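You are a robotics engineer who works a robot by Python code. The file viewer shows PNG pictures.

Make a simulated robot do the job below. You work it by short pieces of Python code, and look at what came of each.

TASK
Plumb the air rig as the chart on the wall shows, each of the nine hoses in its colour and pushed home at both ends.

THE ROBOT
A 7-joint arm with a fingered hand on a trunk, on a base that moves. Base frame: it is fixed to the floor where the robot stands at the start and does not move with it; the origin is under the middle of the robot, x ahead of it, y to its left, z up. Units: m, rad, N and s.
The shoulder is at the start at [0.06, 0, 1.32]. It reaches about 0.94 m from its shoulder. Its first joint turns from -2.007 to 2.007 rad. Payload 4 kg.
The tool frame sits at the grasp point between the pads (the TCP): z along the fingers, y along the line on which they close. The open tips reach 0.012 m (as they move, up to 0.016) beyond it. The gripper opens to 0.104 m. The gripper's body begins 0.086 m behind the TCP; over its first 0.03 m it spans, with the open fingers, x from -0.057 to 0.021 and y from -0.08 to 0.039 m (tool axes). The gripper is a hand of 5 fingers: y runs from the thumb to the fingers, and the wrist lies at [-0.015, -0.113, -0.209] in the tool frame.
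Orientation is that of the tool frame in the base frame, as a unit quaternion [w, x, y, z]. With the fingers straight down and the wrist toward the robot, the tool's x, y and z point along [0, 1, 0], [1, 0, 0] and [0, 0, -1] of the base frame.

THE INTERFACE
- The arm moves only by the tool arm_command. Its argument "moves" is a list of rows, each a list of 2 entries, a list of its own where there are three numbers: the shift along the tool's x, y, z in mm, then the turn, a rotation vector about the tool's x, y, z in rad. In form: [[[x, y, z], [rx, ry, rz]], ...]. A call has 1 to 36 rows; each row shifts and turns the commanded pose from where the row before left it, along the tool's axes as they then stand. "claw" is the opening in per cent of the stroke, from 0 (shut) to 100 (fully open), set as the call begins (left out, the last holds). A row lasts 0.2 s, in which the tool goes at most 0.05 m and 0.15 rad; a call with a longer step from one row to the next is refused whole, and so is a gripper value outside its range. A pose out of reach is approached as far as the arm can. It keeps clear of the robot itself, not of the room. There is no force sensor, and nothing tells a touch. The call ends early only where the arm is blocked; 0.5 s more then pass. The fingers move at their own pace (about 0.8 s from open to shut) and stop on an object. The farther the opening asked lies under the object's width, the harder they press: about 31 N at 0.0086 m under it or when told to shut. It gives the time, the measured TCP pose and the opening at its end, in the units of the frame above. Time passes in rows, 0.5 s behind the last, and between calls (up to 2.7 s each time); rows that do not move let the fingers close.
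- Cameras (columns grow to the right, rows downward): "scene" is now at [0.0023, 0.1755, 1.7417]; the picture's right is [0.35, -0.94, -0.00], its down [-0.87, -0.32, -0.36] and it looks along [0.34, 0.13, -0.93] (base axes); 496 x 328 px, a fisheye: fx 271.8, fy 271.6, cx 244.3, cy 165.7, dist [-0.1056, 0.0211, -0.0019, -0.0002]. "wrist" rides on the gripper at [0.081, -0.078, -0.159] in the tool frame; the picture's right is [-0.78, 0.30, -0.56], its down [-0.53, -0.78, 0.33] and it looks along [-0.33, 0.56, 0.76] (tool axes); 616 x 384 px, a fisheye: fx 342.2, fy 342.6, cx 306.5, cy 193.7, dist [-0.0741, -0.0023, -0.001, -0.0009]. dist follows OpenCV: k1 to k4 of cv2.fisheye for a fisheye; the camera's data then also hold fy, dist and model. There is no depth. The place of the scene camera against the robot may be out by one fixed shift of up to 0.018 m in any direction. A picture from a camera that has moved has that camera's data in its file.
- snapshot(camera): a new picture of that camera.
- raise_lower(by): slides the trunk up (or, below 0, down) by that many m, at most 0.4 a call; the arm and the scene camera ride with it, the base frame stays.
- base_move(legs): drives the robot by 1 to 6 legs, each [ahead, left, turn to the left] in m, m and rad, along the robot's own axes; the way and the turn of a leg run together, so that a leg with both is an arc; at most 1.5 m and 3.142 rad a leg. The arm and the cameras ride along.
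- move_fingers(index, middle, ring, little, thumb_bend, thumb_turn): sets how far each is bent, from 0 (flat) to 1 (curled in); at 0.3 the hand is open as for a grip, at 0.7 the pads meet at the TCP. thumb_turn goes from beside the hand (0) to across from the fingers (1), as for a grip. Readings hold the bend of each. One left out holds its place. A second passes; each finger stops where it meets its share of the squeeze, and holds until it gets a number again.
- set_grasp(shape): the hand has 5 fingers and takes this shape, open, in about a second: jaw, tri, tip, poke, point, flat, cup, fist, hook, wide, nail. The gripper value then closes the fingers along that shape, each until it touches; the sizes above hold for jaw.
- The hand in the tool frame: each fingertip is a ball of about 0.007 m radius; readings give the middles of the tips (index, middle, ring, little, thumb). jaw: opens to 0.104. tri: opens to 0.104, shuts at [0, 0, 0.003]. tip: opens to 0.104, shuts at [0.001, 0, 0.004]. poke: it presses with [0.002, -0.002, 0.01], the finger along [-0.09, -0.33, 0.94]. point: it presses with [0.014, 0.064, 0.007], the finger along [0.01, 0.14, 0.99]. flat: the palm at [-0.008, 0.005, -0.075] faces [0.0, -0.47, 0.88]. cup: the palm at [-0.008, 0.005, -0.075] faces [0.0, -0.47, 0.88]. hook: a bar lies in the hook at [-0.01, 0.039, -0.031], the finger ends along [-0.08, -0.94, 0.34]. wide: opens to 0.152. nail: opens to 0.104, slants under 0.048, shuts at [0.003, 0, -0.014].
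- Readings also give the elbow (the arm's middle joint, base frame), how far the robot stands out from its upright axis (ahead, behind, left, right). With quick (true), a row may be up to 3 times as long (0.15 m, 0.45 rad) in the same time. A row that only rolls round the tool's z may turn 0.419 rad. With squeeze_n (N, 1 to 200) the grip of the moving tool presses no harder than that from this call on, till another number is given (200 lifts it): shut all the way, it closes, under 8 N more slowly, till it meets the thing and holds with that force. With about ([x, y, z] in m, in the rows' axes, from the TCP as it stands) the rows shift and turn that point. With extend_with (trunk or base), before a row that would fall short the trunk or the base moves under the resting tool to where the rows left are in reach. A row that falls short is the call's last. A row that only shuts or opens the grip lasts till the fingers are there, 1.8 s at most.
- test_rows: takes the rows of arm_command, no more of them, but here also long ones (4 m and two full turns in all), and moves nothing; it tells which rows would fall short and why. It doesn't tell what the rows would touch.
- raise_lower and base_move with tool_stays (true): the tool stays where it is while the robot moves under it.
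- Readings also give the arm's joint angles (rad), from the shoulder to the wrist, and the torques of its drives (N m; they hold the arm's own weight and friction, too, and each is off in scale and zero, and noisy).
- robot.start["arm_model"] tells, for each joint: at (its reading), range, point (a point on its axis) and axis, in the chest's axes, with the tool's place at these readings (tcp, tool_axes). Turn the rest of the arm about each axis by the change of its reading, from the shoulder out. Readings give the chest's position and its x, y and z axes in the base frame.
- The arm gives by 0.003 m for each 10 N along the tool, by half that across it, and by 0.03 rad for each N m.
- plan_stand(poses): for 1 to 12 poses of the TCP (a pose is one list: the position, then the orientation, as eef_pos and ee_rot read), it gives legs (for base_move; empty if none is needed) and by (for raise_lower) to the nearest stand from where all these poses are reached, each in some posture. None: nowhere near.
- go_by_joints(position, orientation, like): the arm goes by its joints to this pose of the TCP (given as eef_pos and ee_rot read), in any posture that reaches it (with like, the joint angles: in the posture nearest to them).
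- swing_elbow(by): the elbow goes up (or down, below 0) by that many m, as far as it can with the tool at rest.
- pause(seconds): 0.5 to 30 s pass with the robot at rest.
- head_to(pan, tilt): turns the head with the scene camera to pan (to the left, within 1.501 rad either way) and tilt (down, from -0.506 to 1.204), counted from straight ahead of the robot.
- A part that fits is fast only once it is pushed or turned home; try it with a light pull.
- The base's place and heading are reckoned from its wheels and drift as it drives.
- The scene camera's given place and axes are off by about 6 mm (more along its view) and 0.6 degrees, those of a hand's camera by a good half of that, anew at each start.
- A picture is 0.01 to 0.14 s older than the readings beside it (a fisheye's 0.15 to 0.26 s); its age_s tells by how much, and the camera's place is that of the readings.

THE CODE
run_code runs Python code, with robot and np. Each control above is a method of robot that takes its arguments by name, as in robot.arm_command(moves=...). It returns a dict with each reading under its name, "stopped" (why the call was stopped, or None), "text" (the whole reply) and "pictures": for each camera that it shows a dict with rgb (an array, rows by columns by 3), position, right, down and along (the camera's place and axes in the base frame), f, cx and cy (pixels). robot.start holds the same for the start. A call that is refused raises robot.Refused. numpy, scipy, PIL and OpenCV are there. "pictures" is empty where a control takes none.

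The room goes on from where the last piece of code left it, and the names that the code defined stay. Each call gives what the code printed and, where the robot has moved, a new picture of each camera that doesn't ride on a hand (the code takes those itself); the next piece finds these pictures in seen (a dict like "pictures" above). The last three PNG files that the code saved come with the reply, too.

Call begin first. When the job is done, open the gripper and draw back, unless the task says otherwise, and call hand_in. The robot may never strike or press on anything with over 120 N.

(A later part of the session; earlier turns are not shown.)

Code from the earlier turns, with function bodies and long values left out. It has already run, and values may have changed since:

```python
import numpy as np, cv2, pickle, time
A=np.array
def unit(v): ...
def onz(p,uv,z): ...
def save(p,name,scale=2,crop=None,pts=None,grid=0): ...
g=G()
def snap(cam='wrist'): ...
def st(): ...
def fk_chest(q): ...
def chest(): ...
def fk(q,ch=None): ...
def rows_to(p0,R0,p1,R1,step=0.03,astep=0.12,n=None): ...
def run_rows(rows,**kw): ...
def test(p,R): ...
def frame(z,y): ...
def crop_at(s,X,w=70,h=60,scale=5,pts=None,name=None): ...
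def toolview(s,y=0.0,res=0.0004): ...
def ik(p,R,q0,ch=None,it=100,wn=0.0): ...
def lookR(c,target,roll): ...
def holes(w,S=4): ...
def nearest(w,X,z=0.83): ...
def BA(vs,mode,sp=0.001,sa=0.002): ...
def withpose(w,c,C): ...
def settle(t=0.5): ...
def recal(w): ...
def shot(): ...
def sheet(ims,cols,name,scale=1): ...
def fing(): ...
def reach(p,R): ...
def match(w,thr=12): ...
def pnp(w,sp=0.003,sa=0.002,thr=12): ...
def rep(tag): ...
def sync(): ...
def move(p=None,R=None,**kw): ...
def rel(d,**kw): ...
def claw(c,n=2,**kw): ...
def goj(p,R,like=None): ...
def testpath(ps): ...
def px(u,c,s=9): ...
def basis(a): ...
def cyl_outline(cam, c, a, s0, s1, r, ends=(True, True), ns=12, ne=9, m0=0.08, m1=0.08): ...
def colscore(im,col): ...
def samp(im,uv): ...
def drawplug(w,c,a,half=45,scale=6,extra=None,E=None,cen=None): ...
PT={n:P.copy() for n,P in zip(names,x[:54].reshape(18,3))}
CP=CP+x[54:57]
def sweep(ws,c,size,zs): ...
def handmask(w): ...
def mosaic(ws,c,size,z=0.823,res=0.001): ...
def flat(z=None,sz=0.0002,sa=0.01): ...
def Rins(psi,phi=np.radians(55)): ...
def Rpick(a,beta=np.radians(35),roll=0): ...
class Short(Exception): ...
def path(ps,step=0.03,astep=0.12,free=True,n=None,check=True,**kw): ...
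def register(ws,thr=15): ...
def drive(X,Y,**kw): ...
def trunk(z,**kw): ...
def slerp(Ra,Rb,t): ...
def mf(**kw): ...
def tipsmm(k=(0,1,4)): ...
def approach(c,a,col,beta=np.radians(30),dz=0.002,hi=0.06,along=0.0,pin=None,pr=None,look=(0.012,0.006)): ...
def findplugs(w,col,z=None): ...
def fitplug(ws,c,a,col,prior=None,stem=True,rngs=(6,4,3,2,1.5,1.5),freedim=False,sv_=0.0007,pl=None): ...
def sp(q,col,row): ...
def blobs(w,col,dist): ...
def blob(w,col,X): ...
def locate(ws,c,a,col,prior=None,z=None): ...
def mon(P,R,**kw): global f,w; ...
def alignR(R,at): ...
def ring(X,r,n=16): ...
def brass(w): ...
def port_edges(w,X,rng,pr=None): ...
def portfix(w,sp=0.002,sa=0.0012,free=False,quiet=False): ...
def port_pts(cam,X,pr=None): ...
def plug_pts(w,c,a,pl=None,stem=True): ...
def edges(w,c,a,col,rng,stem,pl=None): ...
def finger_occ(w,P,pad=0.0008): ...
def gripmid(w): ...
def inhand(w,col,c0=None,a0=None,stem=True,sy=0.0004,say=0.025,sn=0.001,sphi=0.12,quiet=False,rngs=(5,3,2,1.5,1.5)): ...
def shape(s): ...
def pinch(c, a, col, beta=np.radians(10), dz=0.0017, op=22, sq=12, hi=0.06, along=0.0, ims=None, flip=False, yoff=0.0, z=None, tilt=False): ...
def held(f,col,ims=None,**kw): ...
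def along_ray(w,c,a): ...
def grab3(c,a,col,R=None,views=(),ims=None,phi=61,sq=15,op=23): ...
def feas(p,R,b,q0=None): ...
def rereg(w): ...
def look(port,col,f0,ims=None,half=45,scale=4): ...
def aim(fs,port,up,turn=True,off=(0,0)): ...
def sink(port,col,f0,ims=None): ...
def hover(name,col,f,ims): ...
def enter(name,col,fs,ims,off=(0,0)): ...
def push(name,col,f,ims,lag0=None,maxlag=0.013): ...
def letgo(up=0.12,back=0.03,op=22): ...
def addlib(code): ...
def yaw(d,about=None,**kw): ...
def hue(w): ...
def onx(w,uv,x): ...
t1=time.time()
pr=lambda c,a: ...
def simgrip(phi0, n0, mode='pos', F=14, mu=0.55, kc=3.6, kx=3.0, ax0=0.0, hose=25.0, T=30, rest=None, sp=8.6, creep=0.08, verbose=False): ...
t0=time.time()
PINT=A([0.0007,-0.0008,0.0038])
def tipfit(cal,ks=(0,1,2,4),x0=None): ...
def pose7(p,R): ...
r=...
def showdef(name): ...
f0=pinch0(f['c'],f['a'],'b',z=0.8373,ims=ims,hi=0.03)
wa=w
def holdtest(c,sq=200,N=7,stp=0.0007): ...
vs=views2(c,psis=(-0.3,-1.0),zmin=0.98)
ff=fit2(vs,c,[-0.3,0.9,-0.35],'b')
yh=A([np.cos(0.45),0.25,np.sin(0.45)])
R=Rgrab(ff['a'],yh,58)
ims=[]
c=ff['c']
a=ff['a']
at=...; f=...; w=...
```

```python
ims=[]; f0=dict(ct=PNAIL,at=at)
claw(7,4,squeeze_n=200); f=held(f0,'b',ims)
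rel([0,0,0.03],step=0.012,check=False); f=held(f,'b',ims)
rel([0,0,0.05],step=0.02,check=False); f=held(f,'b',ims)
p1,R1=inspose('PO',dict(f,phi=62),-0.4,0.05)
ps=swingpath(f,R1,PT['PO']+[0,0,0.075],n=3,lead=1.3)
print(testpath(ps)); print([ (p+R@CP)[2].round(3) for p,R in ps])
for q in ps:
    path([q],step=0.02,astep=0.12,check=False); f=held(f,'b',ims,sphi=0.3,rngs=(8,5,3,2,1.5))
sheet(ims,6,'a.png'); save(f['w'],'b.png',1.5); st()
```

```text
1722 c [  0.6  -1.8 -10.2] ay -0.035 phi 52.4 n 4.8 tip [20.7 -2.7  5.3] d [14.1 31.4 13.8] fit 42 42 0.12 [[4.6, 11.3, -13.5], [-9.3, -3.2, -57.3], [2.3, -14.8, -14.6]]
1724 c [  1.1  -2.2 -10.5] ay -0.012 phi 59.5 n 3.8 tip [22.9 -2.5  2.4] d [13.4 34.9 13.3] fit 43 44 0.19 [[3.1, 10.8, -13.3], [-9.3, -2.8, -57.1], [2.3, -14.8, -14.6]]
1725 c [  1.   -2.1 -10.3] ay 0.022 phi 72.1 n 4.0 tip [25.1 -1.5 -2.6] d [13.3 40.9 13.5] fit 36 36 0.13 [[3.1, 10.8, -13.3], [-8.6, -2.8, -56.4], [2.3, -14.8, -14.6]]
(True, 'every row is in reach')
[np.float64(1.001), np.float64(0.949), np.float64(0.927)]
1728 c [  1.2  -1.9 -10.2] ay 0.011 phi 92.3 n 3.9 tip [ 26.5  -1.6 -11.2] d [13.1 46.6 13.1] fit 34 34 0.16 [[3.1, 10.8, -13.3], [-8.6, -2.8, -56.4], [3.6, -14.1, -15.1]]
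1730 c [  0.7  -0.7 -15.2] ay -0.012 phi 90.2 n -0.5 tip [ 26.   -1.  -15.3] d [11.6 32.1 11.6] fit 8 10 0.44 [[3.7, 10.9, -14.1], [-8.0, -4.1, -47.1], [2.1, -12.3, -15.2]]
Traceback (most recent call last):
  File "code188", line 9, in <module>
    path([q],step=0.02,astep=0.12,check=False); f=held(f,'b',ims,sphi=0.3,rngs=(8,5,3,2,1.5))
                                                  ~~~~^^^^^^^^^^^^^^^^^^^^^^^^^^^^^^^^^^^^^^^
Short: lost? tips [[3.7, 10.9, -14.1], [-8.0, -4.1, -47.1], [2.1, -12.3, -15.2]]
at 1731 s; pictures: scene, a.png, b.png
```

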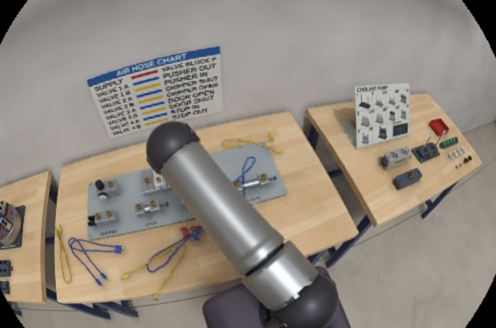

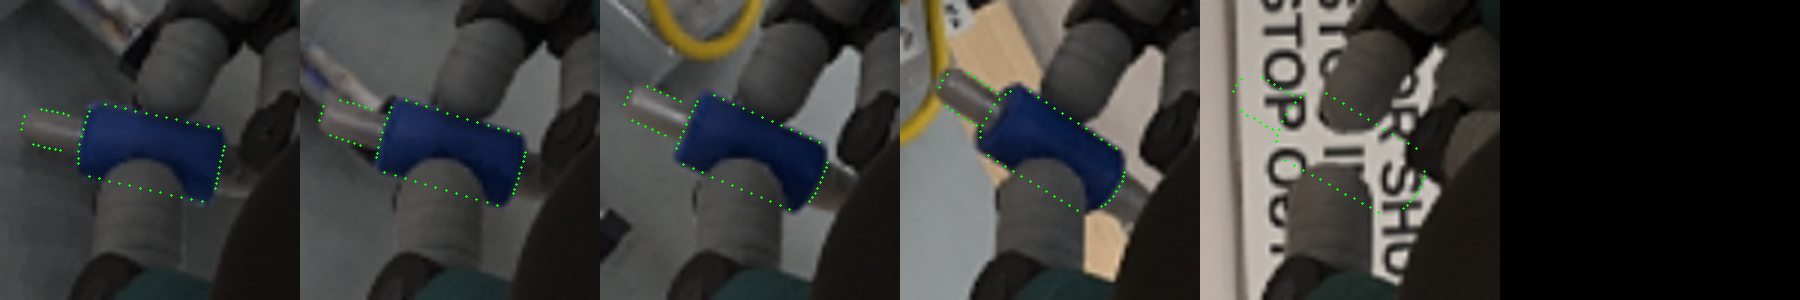

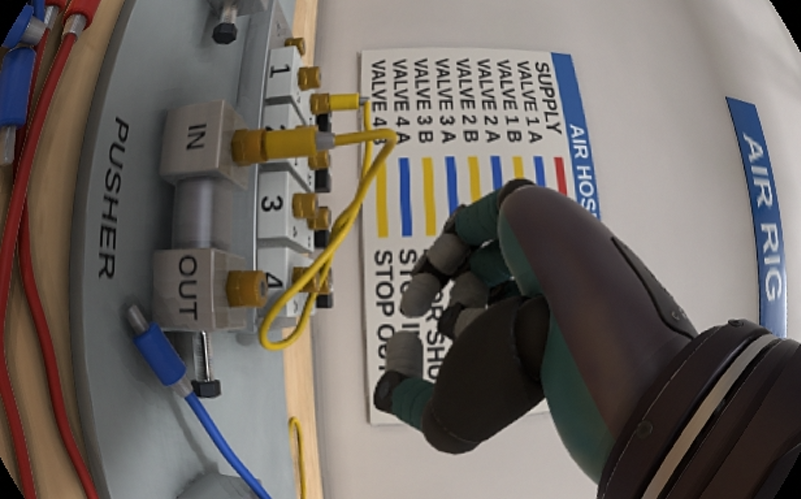

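```python
w0=shot(); c=onz(w0,A([160,355.])/1.3,0.855); print(c)
rel([-0.02,0,0.03]); shape('tri'); claw(22,3); print((A(g.last['fingertips'])*1000).round(1))
vs=views2(c,psis=(-0.3,-1.0),zmin=0.98)
ff=fit2(vs,c,[-0.3,0.9,-0.35],'b'); sheet(vs,2,'a.png',1.4)
```

```text
[ 0.664  -0.2544  0.855 ]
[[  9.4  17.9   4.5]
 [ -8.7  17.7   4.7]
 [-24.7  -7.1 -56.2]
 [-37.6  -7.8 -61.8]
 [  0.6 -18.5   3.1]]
[0.2, 0.2] plug [ 0.6825 -0.2568  0.8442] [-0.439  0.818 -0.371] droop 22 heading 118 103 104 0.19
at 1740 s; pictures: scene, b.png, a.png
```

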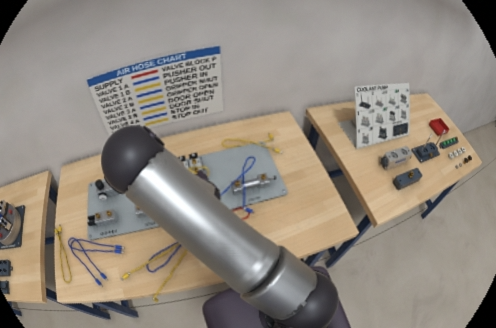

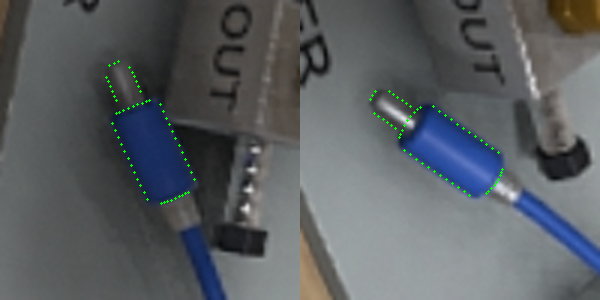

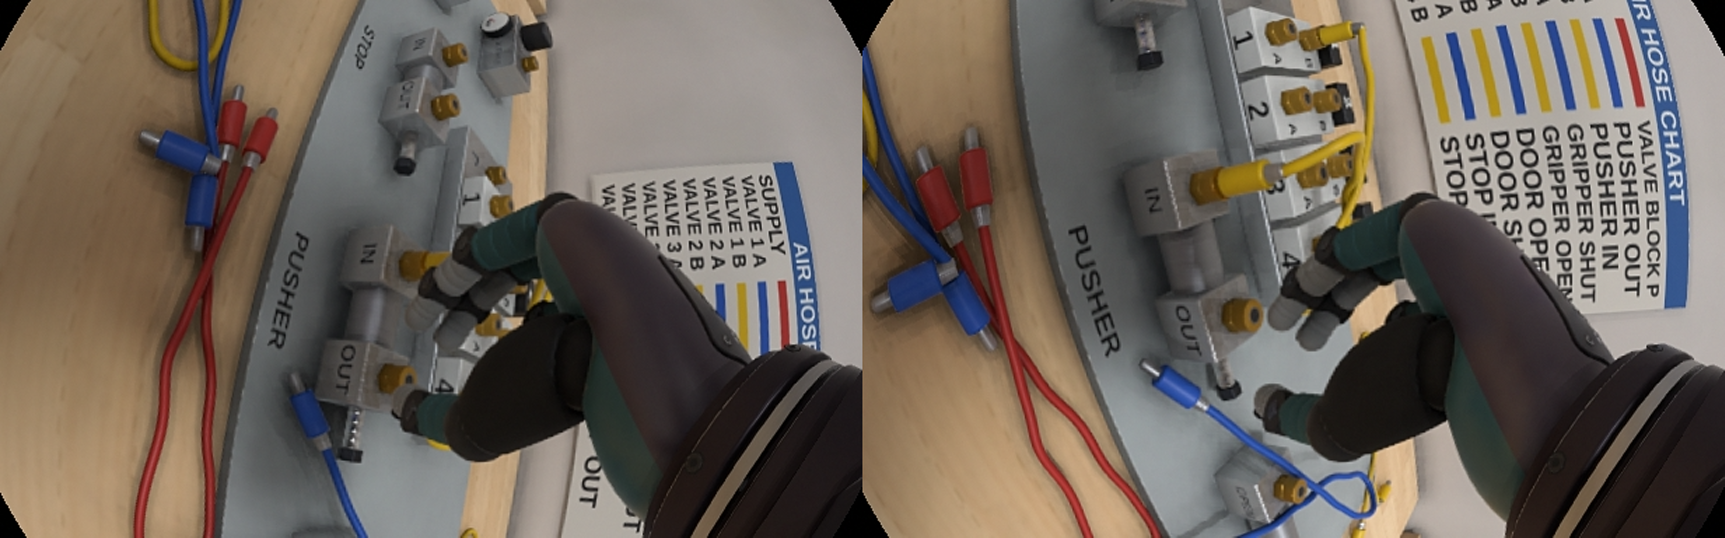

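```python
H=hosetrace(vs,ff['c'],ff['a'],'b',n=7); print(H.round(3))
hp=H[3]; d=unit(H[2]-H[4])
R=Rpick(unit(d*[1,1,0]),0); goodpose(hp+[0,0,0.1],R)
hosepinch(hp,d,beta=0,op=18,dz=-0.001,to=3,sq=200)
rel([-0.022,-0.028,0.006],step=0.008,check=False); claw(22,3); rel([0,0,0.05],check=False)
shape('tri'); claw(22,3)
c=ff['c']+[-0.02,-0.028,0.008]
vs=views2(c,psis=(-1.0,-0.3))
ff=fit2(vs,c,ff['a'],'b'); sheet(vs,2,'a.png',1.4)
```

```text
[[ 0.693 -0.276  0.853]
 [ 0.698 -0.286  0.856]
 [ 0.702 -0.297  0.859]
 [ 0.708 -0.307  0.862]
 [ 0.713 -0.317  0.865]
 [ 0.719 -0.327  0.868]
 [ 0.724 -0.338  0.871]
 [ 0.729 -0.348  0.873]]
posture [ 0.55  1.    0.55  1.79 -0.23 -0.04 -0.6 ]
pinch [[1.1, 8.6, 4.5], [0.9, -9.4, 3.1]]
move err [0.8435 5.1468 0.4602] [-0.0049 -0.0029 -0.002 ]
move err [-1.6765 -5.9552 -1.154 ] [ 0.0019 -0.0038  0.0032]
[0.3, 0.3] plug [ 0.6497 -0.3183  0.8483] [ 0.358  0.725 -0.588] droop 36 heading 64 103 103 0.17
at 1764 s; pictures: scene, b.png, a.png
```

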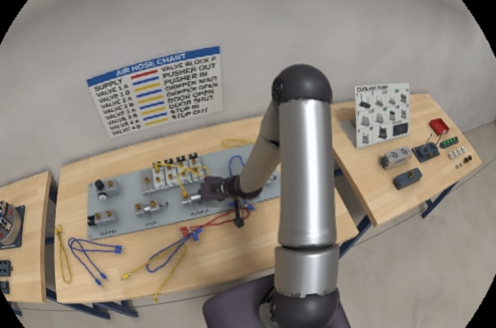

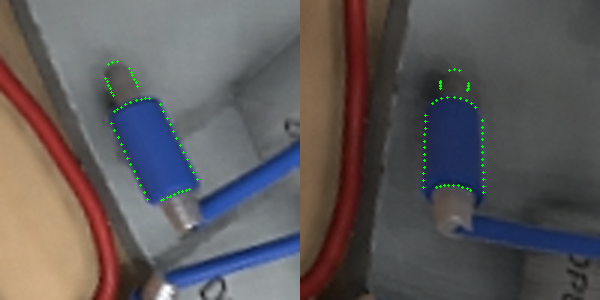

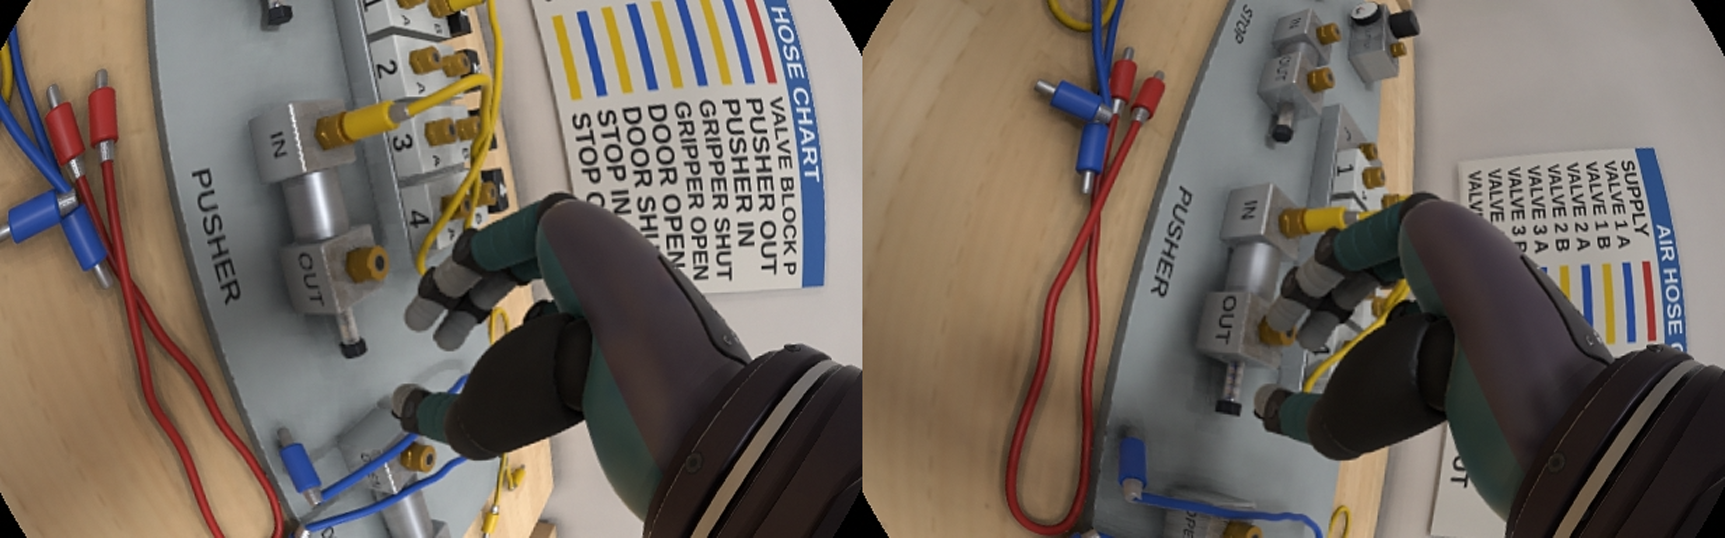

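```python
addlib('''
PTRI=A([0.0004,-0.0003,0.0038])
''')
ims=[]; yh=A([0.9,-0.44,0.0])
R=Rgrab(ff['a'],yh,66); print(R.round(2)); goodpose(ff['c']+[0,0,0.1],R)
f0=pregrab(ff['c'],ff['a'],'b',lambda a:Rgrab(a,yh,66),PTRI,'tri',views=vs,ims=ims)
claw(7,4,squeeze_n=200); f=held(f0,'b',ims)
rel([0,0,0.02],step=0.012,check=False); f=held(f,'b',ims,sphi=0.3)
settle(4); f=held(f,'b',ims,sphi=0.3)
sheet(ims,4,'a.png'); save(f['w'],'b.png',1.5)
```

```text
[[ 0.43  0.9  -0.09]
 [ 0.88 -0.44 -0.19]
 [-0.21  0.   -0.98]]
posture [ 0.12  0.94  0.39  1.95  1.25 -0.8  -0.94]
plug [ 0.6491 -0.3168  0.8484] [ 0.37   0.713 -0.596] 160 173 0.27 [[-1.2, -0.0, 0.1], [1.1, 2.6, -1.2]]
pre ax -1.6 y -2.9 n 0.4 [-3.2 -0.2 -0.3] 7
Traceback (most recent call last):
  File "code191", line 6, in <module>
    f0=pregrab(ff['c'],ff['a'],'b',lambda a:Rgrab(a,yh,66),PTRI,'tri',views=vs,ims=ims)
Short: plug pushed
at 1774 s; pictures: scene, a.png, b.png
```

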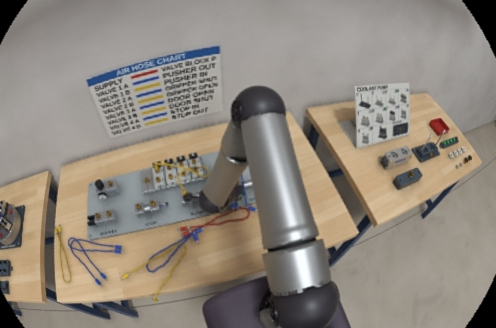

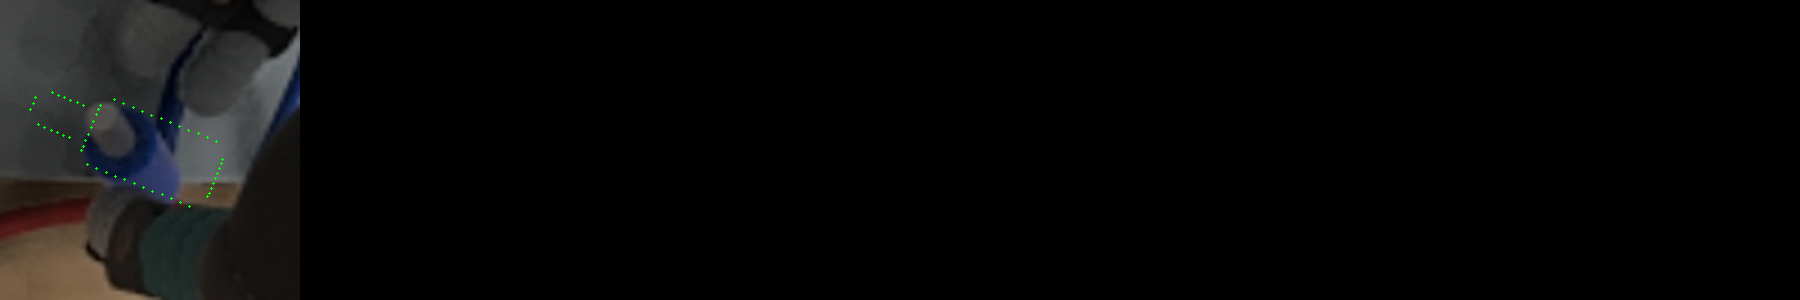

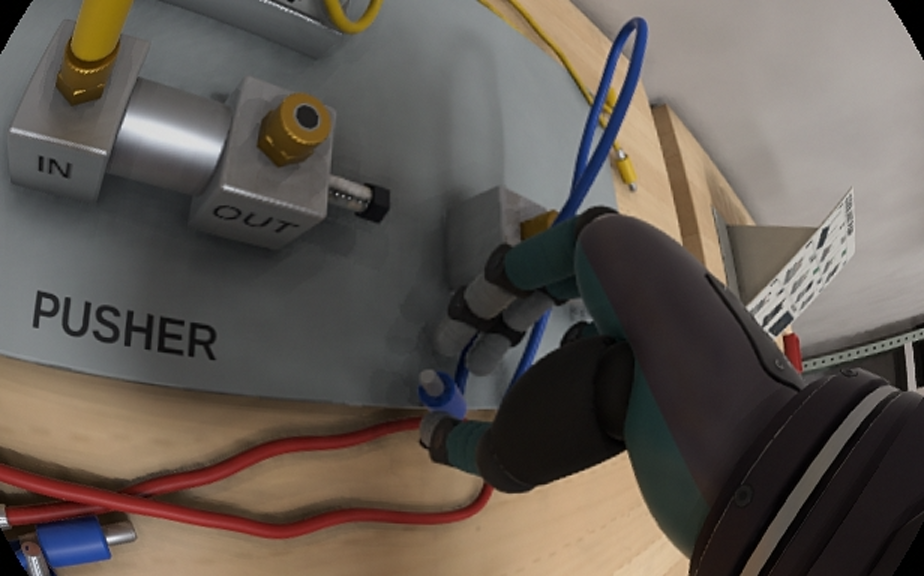

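```python
ws=[]
for k in range(4):
    rel([0,0,0.008],step=0.004,check=False); ws.append(shot()['rgb'][170:330,230:420])
sheet(ws,4,'c.png',2.3)
c=A([0.65,-0.32,0.845]); rel([0,0,0.04])
vs=views2(c,psis=(-1.0,-0.3))
sheet(vs,2,'a.png',1.4)
ff=fit2(vs,c,ff['a'],'b')
```

```text
[0.3, 0.3] plug [ 0.6456 -0.3245  0.8408] [ 0.515  0.804 -0.296] droop 17 heading 57 105 107 0.19
at 1788 s; pictures: scene, c.png, a.png, b.png
```

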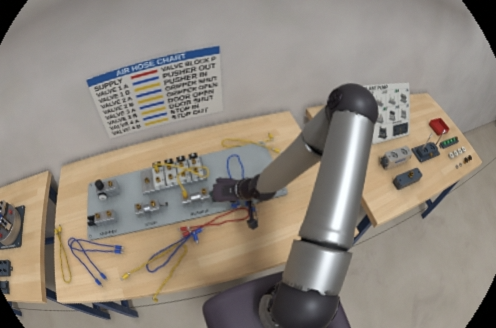

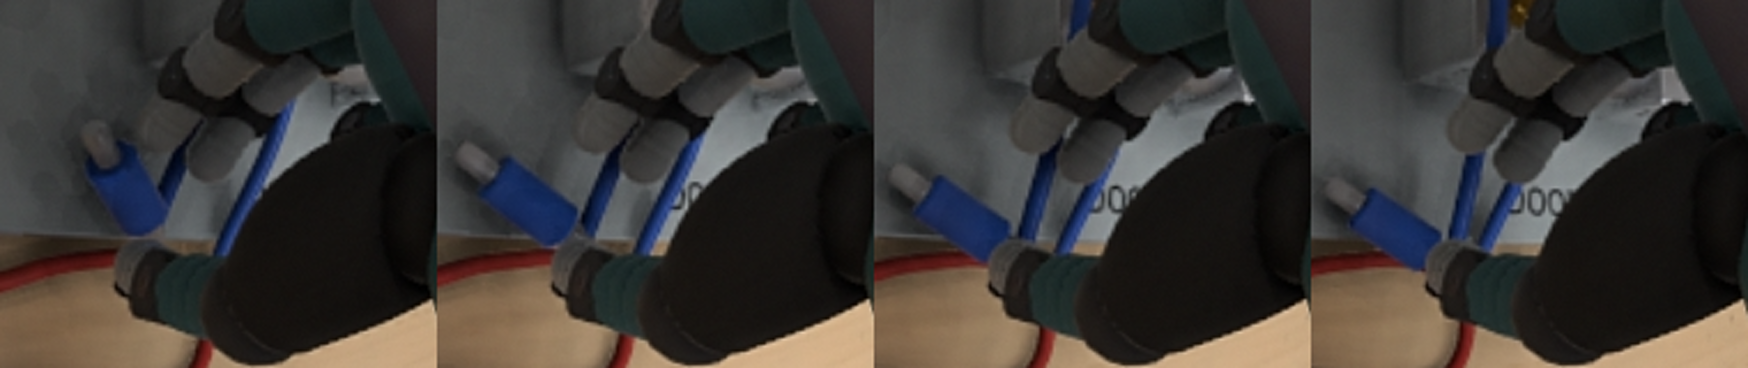

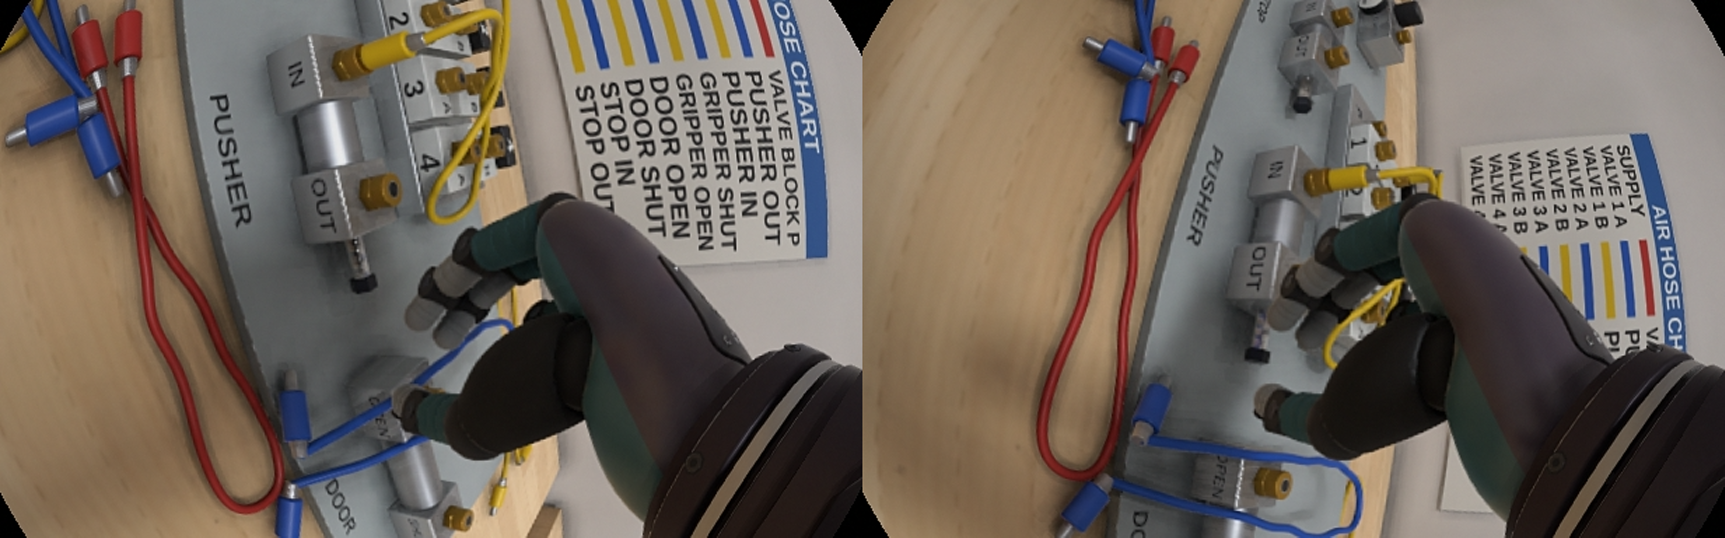

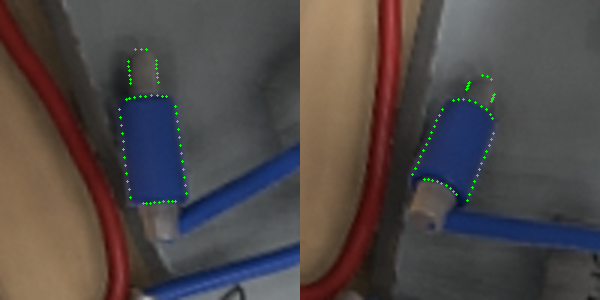

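```python
ims=[]; yh=np.cross([0,0,-1.],ff['a'])
R=Rgrab(ff['a'],yh,60); goodpose(ff['c']+[0,0,0.1],R)
f0=pregrab(ff['c'],ff['a'],'b',lambda a:Rgrab(a,yh,60),PINT,'tip',views=vs,ims=ims,op=20,along=0.003)
claw(7,4,squeeze_n=200); f=held(f0,'b',ims)
rel([0,0,0.02],step=0.012,check=False); f=held(f,'b',ims,sphi=0.3)
rel([0,0,0.06],step=0.02,check=False); f=held(f,'b',ims,sphi=0.3)
sheet(ims,4,'a.png'); save(f['w'],'b.png',1.5)
```

```text
posture [ 0.35  0.95  0.41  2.09  0.6  -0.68 -0.21]
plug [ 0.6446 -0.3236  0.8418] [ 0.539  0.782 -0.312] 151 151 0.21 [[0.2, 1.3, -0.0], [-0.2, 0.1, -0.1]]
pre ax 1.3 y -1.0 n 1.0 [ 0.3  0.6 -0.2] 12
pre ax -0.1 y -0.5 n 1.7 [-0.3 -0.3  0.1] 5
Traceback (most recent call last):
  File "code193", line 3, in <module>
    f0=pregrab(ff['c'],ff['a'],'b',lambda a:Rgrab(a,yh,60),PINT,'tip',views=vs,ims=ims,op=20,along=0.003)
Short: plug pushed
at 1801 s; pictures: scene, a.png, b.png
```

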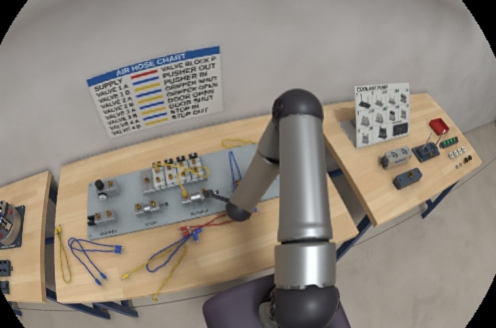

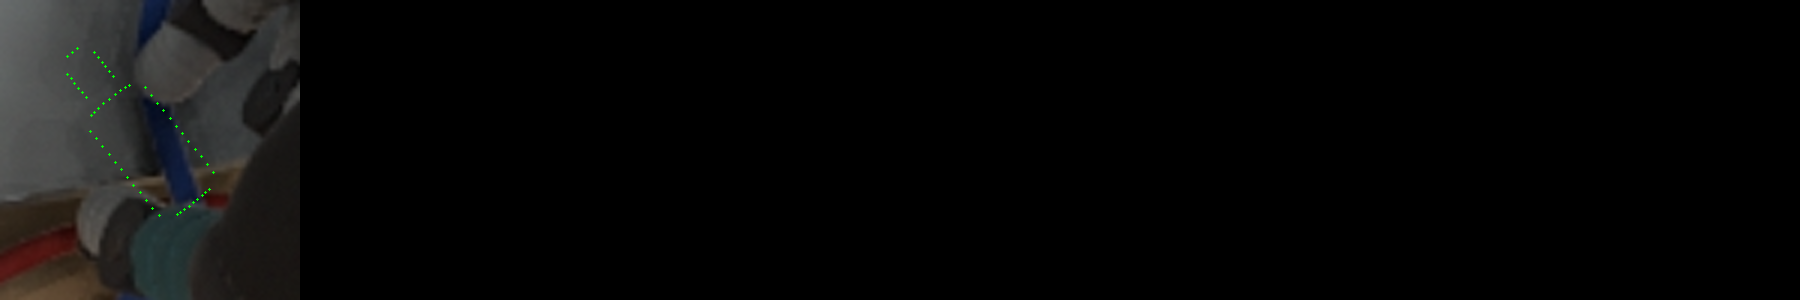

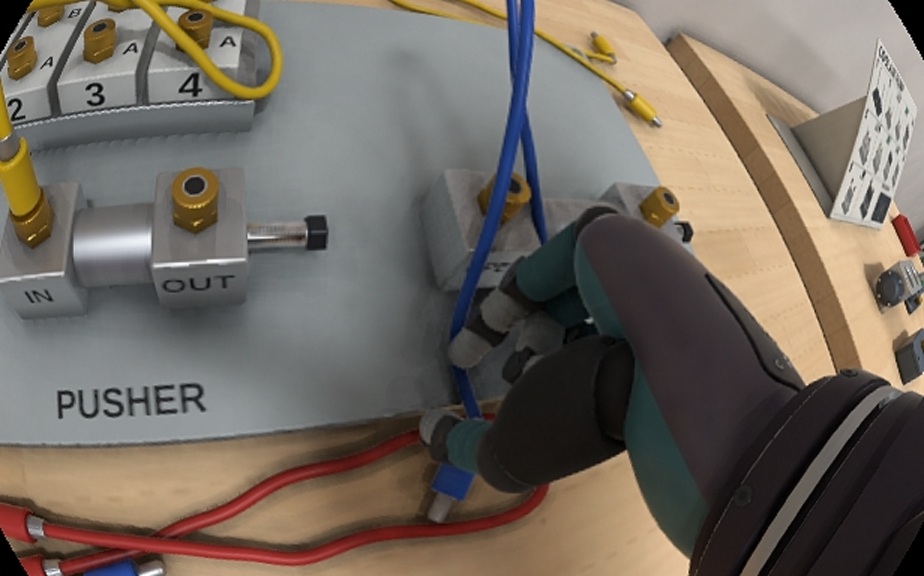

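```python
w=shot(); c=onz(w,A([452,480.])/1.5,0.83); print(c)
rel([0,0,0.02],step=0.005); rel([0,0,0.05]); shape('tri'); claw(22,3)
vs=views2(c,psis=(-0.3,0.5),phi=20)
sheet(vs,2,'a.png',1.4)
ff=fit2(vs,c,[-0.9,0.2,-0.3],'b')
```

```text
[ 0.6106 -0.3167  0.83  ]
[0.3, 0.3] plug [ 0.6115 -0.3204  0.8373] [-0.524  0.646 -0.554] droop 34 heading 129 108 108 0.12
at 1814 s; pictures: scene, a.png, b.png
```

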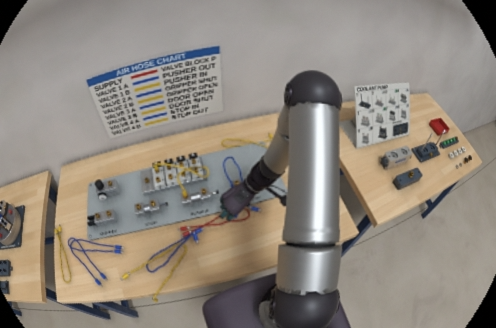

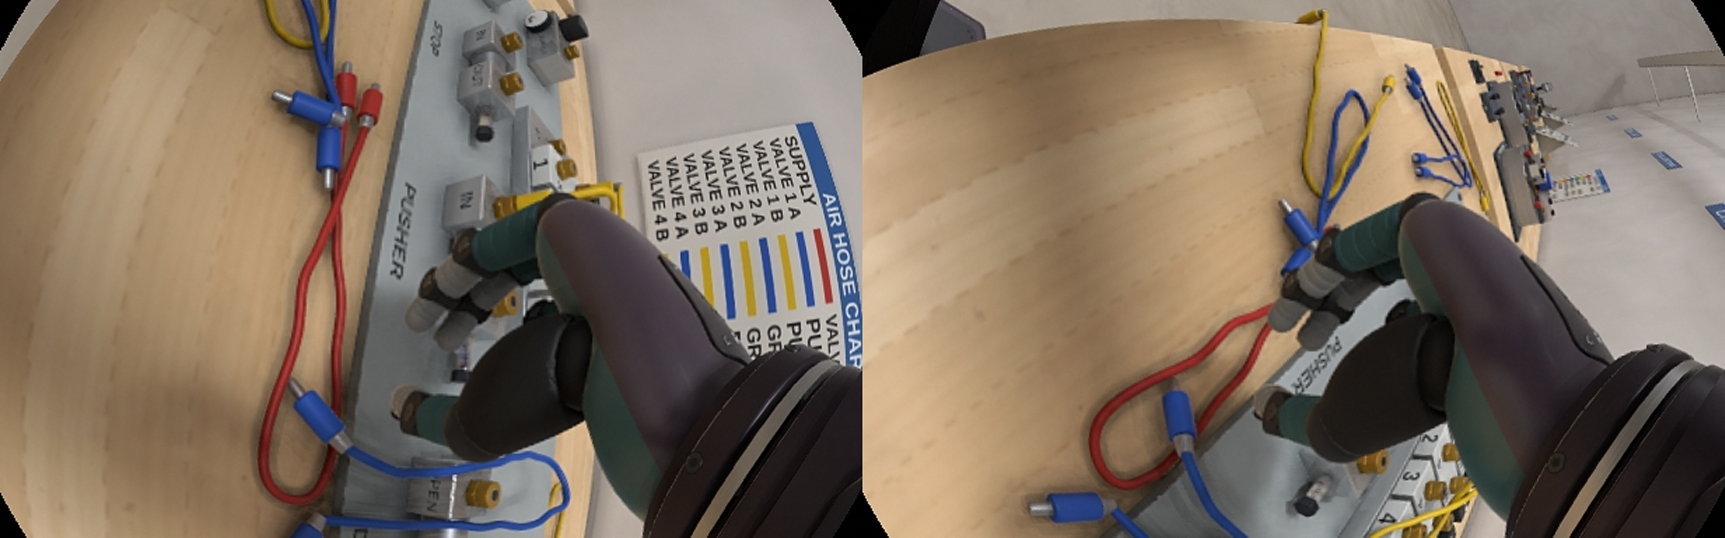

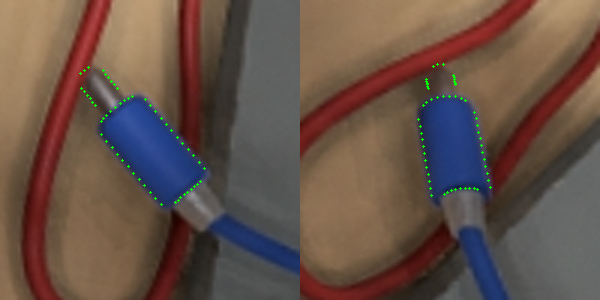

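```python
ims=[]; yh=np.cross([0,0,-1.],ff['a']); PH=76
R=Rgrab(ff['a'],yh,PH); goodpose(ff['c']+[0,0,0.1],R)
f0=pregrab(ff['c'],ff['a'],'b',lambda a:Rgrab(a,yh,PH),PTRI,'tri',views=vs,ims=ims,op=22,along=0.0)
claw(7,4,squeeze_n=200); f=held(f0,'b',ims)
rel([0,0,0.02],step=0.012,check=False); f=held(f,'b',ims,sphi=0.3)
rel([0,0,0.07],step=0.02,check=False); f=held(f,'b',ims,sphi=0.3)
settle(3); f=held(f,'b',ims,sphi=0.3)
sheet(ims,5,'a.png'); save(f['w'],'b.png',1.5)
```

```text
posture [ 0.14  0.89  0.05  2.17 -0.36 -0.63 -0.55]
plug [ 0.6119 -0.3202  0.8363] [-0.518  0.648 -0.558] 185 186 0.15 [[-0.8, -0.4, -0.2], [0.7, 0.5, -0.8]]
pre ax 1.2 y 0.1 n 0.1 [-0.  -0.3 -0.1] 45
1825 c [ 0.7 -0.5  4.9] ay 0.020 phi 75.3 n 2.0 tip [25.1 -0.  11.3] d [13.4 13.3 12.8] fit 37 37 0.13 [[7.7, 12.7, 3.6], [-8.7, 12.5, 4.1], [-0.1, -12.9, 1.3]]
1827 c [ 1.2 -0.8  4.3] ay 0.036 phi 74.3 n 1.0 tip [25.5  0.1 11.2] d [12.4 12.6 12.1] fit 31 31 0.13 [[8.8, 11.6, 3.8], [-9.0, 11.3, 3.0], [0.5, -12.9, 2.7]]
1829 c [ 0.8 -0.8  5.5] ay 0.008 phi 72.4 n 1.4 tip [24.9 -0.5 13.2] d [12.4 12.7 12.2] fit 30 30 0.14 [[9.1, 11.0, 3.7], [-9.4, 11.8, 4.1], [0.3, -12.9, 3.7]]
1832 c [ 0.5 -0.7  5.5] ay 0.024 phi 73.8 n 1.5 tip [24.8 -0.1 12.5] d [12.5 12.9 12.3] fit 30 30 0.13 [[7.9, 11.3, 3.5], [-9.4, 11.8, 4.1], [0.3, -12.9, 3.7]]
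at 1832 s; pictures: scene, a.png, b.png
```

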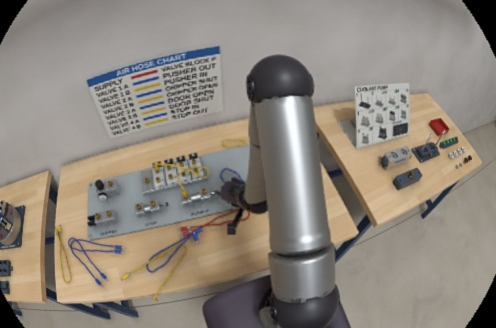

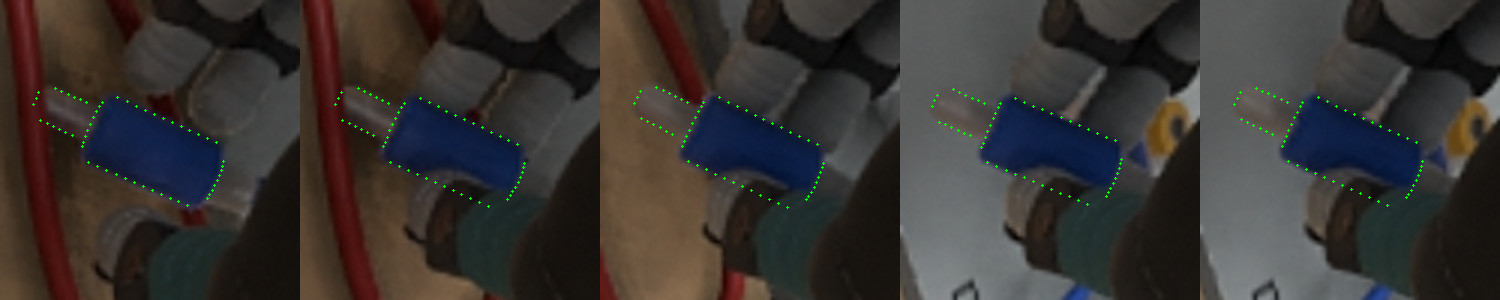

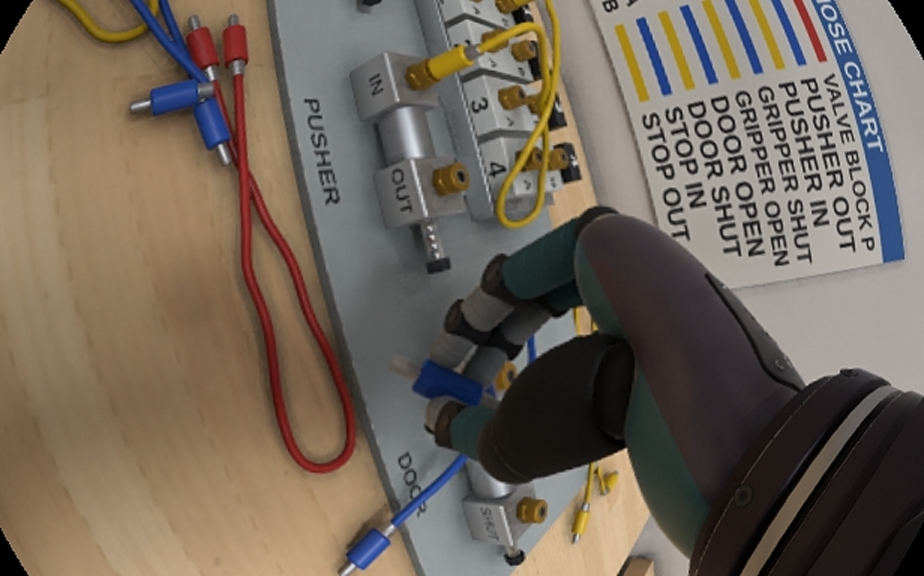

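```python
ims=[]
p1,R1=inspose('PO',f,-0.55,0.05)
ps=swingpath(f,R1,PT['PO']+[0,0,0.06],n=3,lead=1.0)
print(testpath(ps)); print([ (p+R@CP).round(3) for p,R in ps])
for q in ps:
    path([q],step=0.02,astep=0.12,check=False); f=held(f,'b',ims,sphi=0.3,rngs=(8,5,3,2,1.5))
sheet(ims,6,'a.png'); save(f['w'],'b.png',1.5); st()
```

```text
(True, 'every row is in reach')
[array([ 0.467, -0.227,  1.007]), array([ 0.485, -0.206,  0.956]), array([ 0.517, -0.2  ,  0.911])]
1834 c [ 0.4 -0.8  6.6] ay 0.031 phi 69.1 n 2.9 tip [24.  -0.  15.6] d [13.1 13.1 12. ] fit 38 39 0.18 [[8.3, 11.2, 3.6], [-8.5, 12.0, 3.4], [-0.2, -12.5, 3.0]]
1837 c [ 0.3 -0.8  6.1] ay 0.045 phi 69.5 n 2.2 tip [24.   0.4 15. ] d [12.7 12.7 12. ] fit 39 39 0.12 [[8.3, 11.2, 3.6], [-9.9, 11.4, 4.4], [-0.2, -12.5, 3.0]]
1839 c [ 0.6 -1.   6.1] ay 0.012 phi 73.9 n 2.2 tip [25.  -0.7 13.1] d [12.  12.6 11.8] fit 35 35 0.14 [[8.6, 10.2, 3.7], [-9.9, 11.4, 4.4], [-0.2, -12.5, 3.0]]
t 1839.4 p [ 0.7141 -0.2241  0.9424] x [-0.248  0.123 -0.961] y [ 0.523  0.852 -0.026] z [ 0.815 -0.509 -0.276] open 0.0096 
 q [-0.489  1.297 -0.145  1.913  0.298 -1.353 -1.262] tq [0.17, -18.63, -1.53, -0.83, 0.19, -1.28, 0.04] elbow [ 0.4857 -0.1646  1.3633]
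at 1840 s; pictures: scene, a.png, b.png
```

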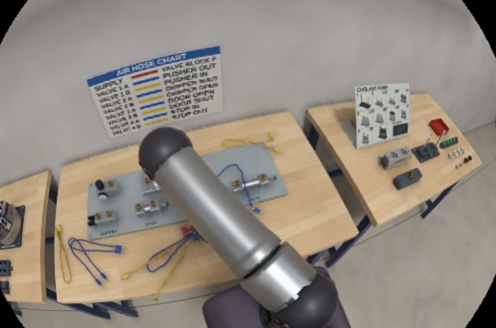

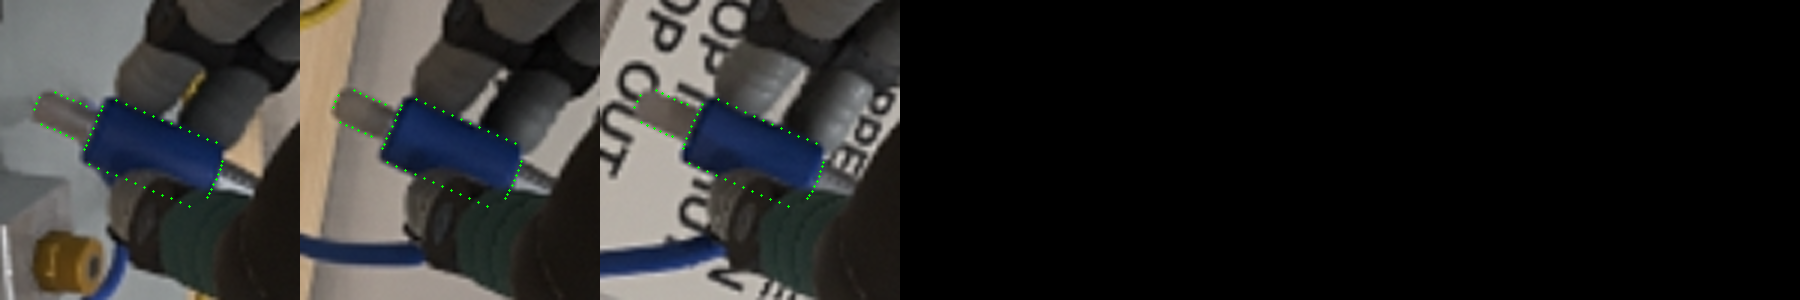

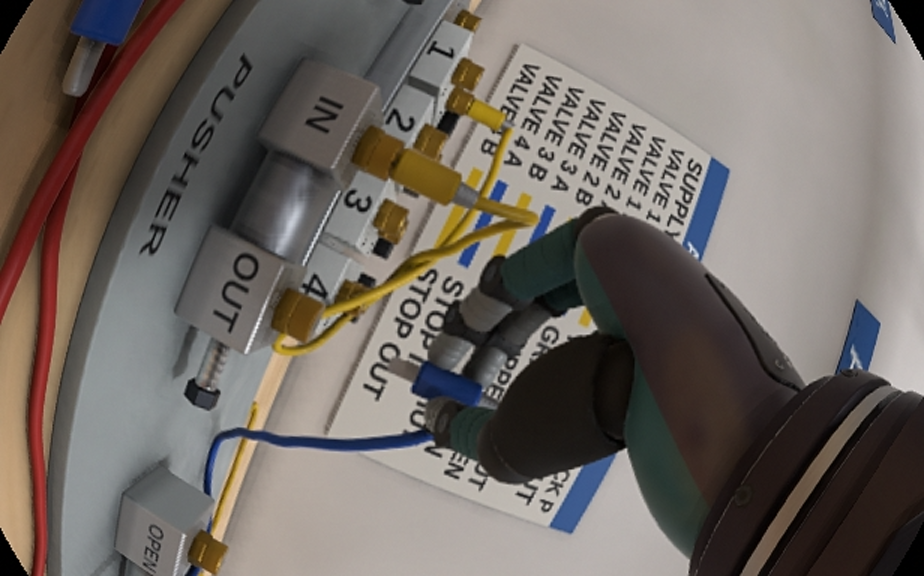

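```python
ims=[]
rel([0,0,-0.02],step=0.01,check=False)
f=enter2('PO','b',f,ims)
sheet(ims,5,'a.png')
```

```text
1842 d 3.2 l -2.7 up 10.9 tz 38.4 | tilt 4 -1 | n 2.0 phi 70 fit 39 42 | lag [-0.4  1.1  1.8] -18.64
1844 d -0.6 l 0.1 up 6.1 tz 34.1 | tilt -1 -1 | n 2.5 phi 70 fit 39 41 | lag [0.  0.4 0.6] -18.57
1846 d -0.1 l -0.6 up 2.4 tz 30.4 | tilt -3 -2 | n 3.1 phi 71 fit 35 37 | lag [-0.5  0.2  1.2] -18.69
1848 d 1.1 l 0.6 up -2.6 tz 25.5 | tilt -2 -1 | n 2.9 phi 71 fit 35 35 | lag [-1.7 -0.3  2.2] -18.68
1849 d 2.1 l 0.6 up -1.2 tz 25.7 | tilt -1 -1 | n 3.6 phi 70 fit 32 41 | lag [-1.6 -0.1 -0.5] -17.72
1851 d 0.7 l 0.4 up -1.4 tz 24.5 | tilt 1 -0 | n 3.9 phi 69 fit 33 49 | lag [-0.8 -0.6 -1.8] -16.03
miss; touch says b -40.5, off [-26.2   4.2  -0.4] F [ 0.2  0.1 -4.7]
1853 c [0.  0.3 2.7] ay -0.002 phi 33.0 n -0.3 tip [13.8  0.2 23.9] d [13.1 13.  12.8] fit 6 6 0.1 [[9.6, 11.3, 4.5], [-7.9, 10.8, 4.5], [-0.4, -12.5, 2.5]]
1853 d 12.7 l -3.2 up 12.4 tz 33.7 | tilt 31 -15 | n -0.3 phi 33 fit 6 45 | lag [-1.7  0.1 -0.1] -18.35
Traceback (most recent call last):
  File "code197", line 3, in <module>
    f=enter2('PO','b',f,ims)
Short: plug fit lost [[9.6, 11.3, 4.5], [-7.9, 10.8, 4.5], [-0.4, -12.5, 2.5]]
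at 1853 s; pictures: scene, b.png
```

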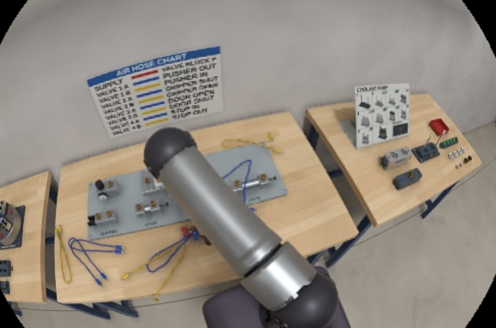

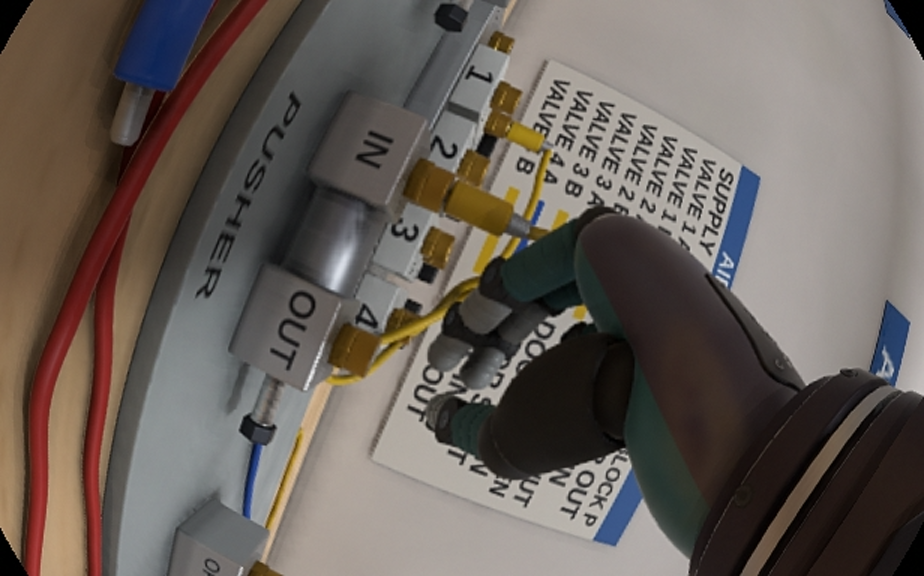

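```python
wl=g.f['w']
sheet(ims,5,'c.png',1.5)
claw(22,3); move(g.cp-g.cR[:,2]*0.03+[0,0,0.08],None)
w=spy([0.76,-0.36,0.85],psi=-0.5,h=0.25); wa=w; save(w,'a.png',2)
```

```text
at 1860 s; pictures: scene, a.png
```

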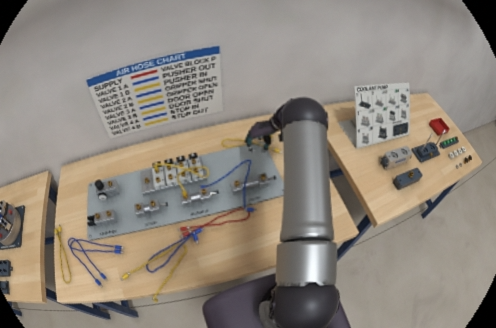

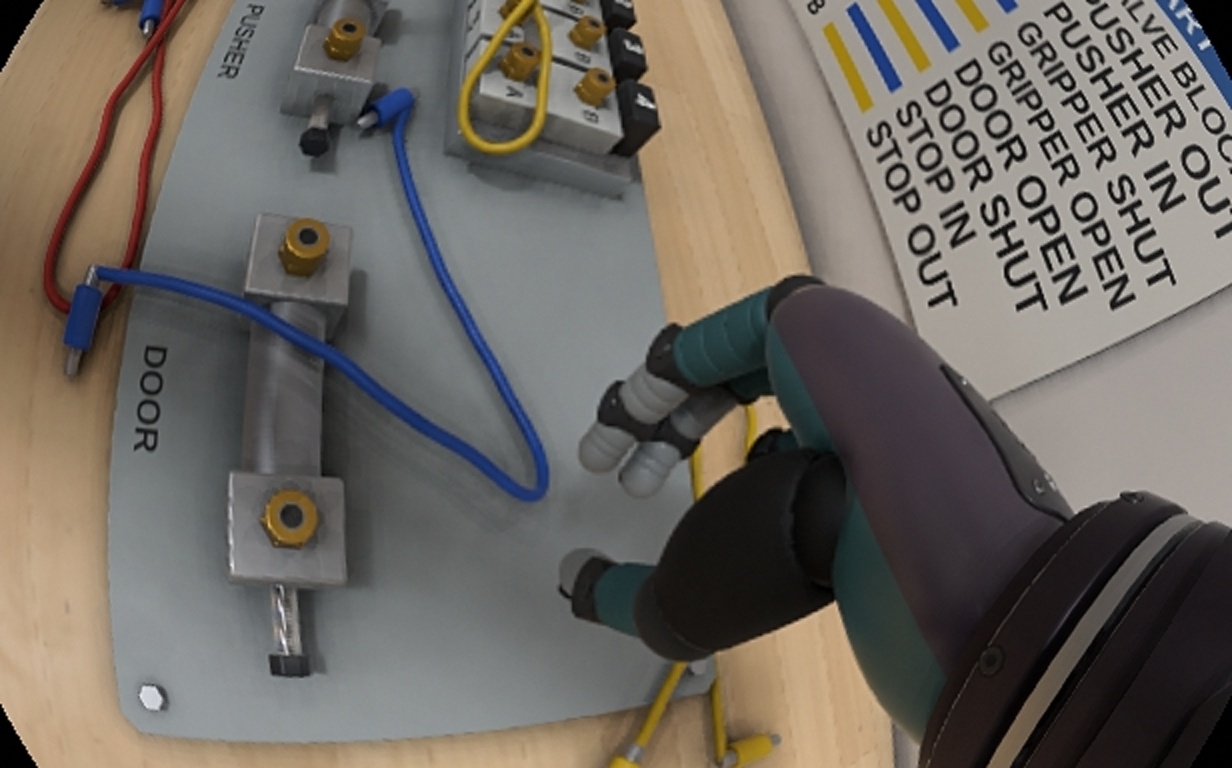

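```python
import time
t0=time.time(); r=robot.arm_command(moves=[[[0,0,0],[0,0,0]]]); t1=time.time(); print(list(r['pictures']),r['t'],t1-t0); r2=robot.snapshot(camera='wrist'); print(r2['t'],time.time()-t1, r2['pictures']['wrist'].keys())
showdef('snap'); showdef('upd'); showdef('run_rows')
c=onz(wa,A([41.,158.]),0.832); print(c)
vs=views2([0.68,-0.39,0.85],psis=(-0.3,0.4),phi=15,h=0.07)
ff=fit2(vs,c,[-0.1,-0.95,-0.3],'b')
H=hosetrace(vs,ff['c'],ff['a'],'b',n=14); print(H.round(3))
sheet(vs,2,'a.png',1.4)
```

```text
[] 1860.4 0.33489274978637695
Traceback (most recent call last):
  File "code199", line 2, in <module>
    t0=time.time(); r=robot.arm_command(moves=[[[0,0,0],[0,0,0]]]); t1=time.time(); print(list(r['pictures']),r['t'],t1-t0); r2=robot.snapshot(camera='wrist'); print(r2['t'],time.time()-t1, r2['pictures']['wrist'].keys())
                                                                                                                                                                      ~~^^^^^
KeyError: 't'
at 1860 s; pictures: scene
```

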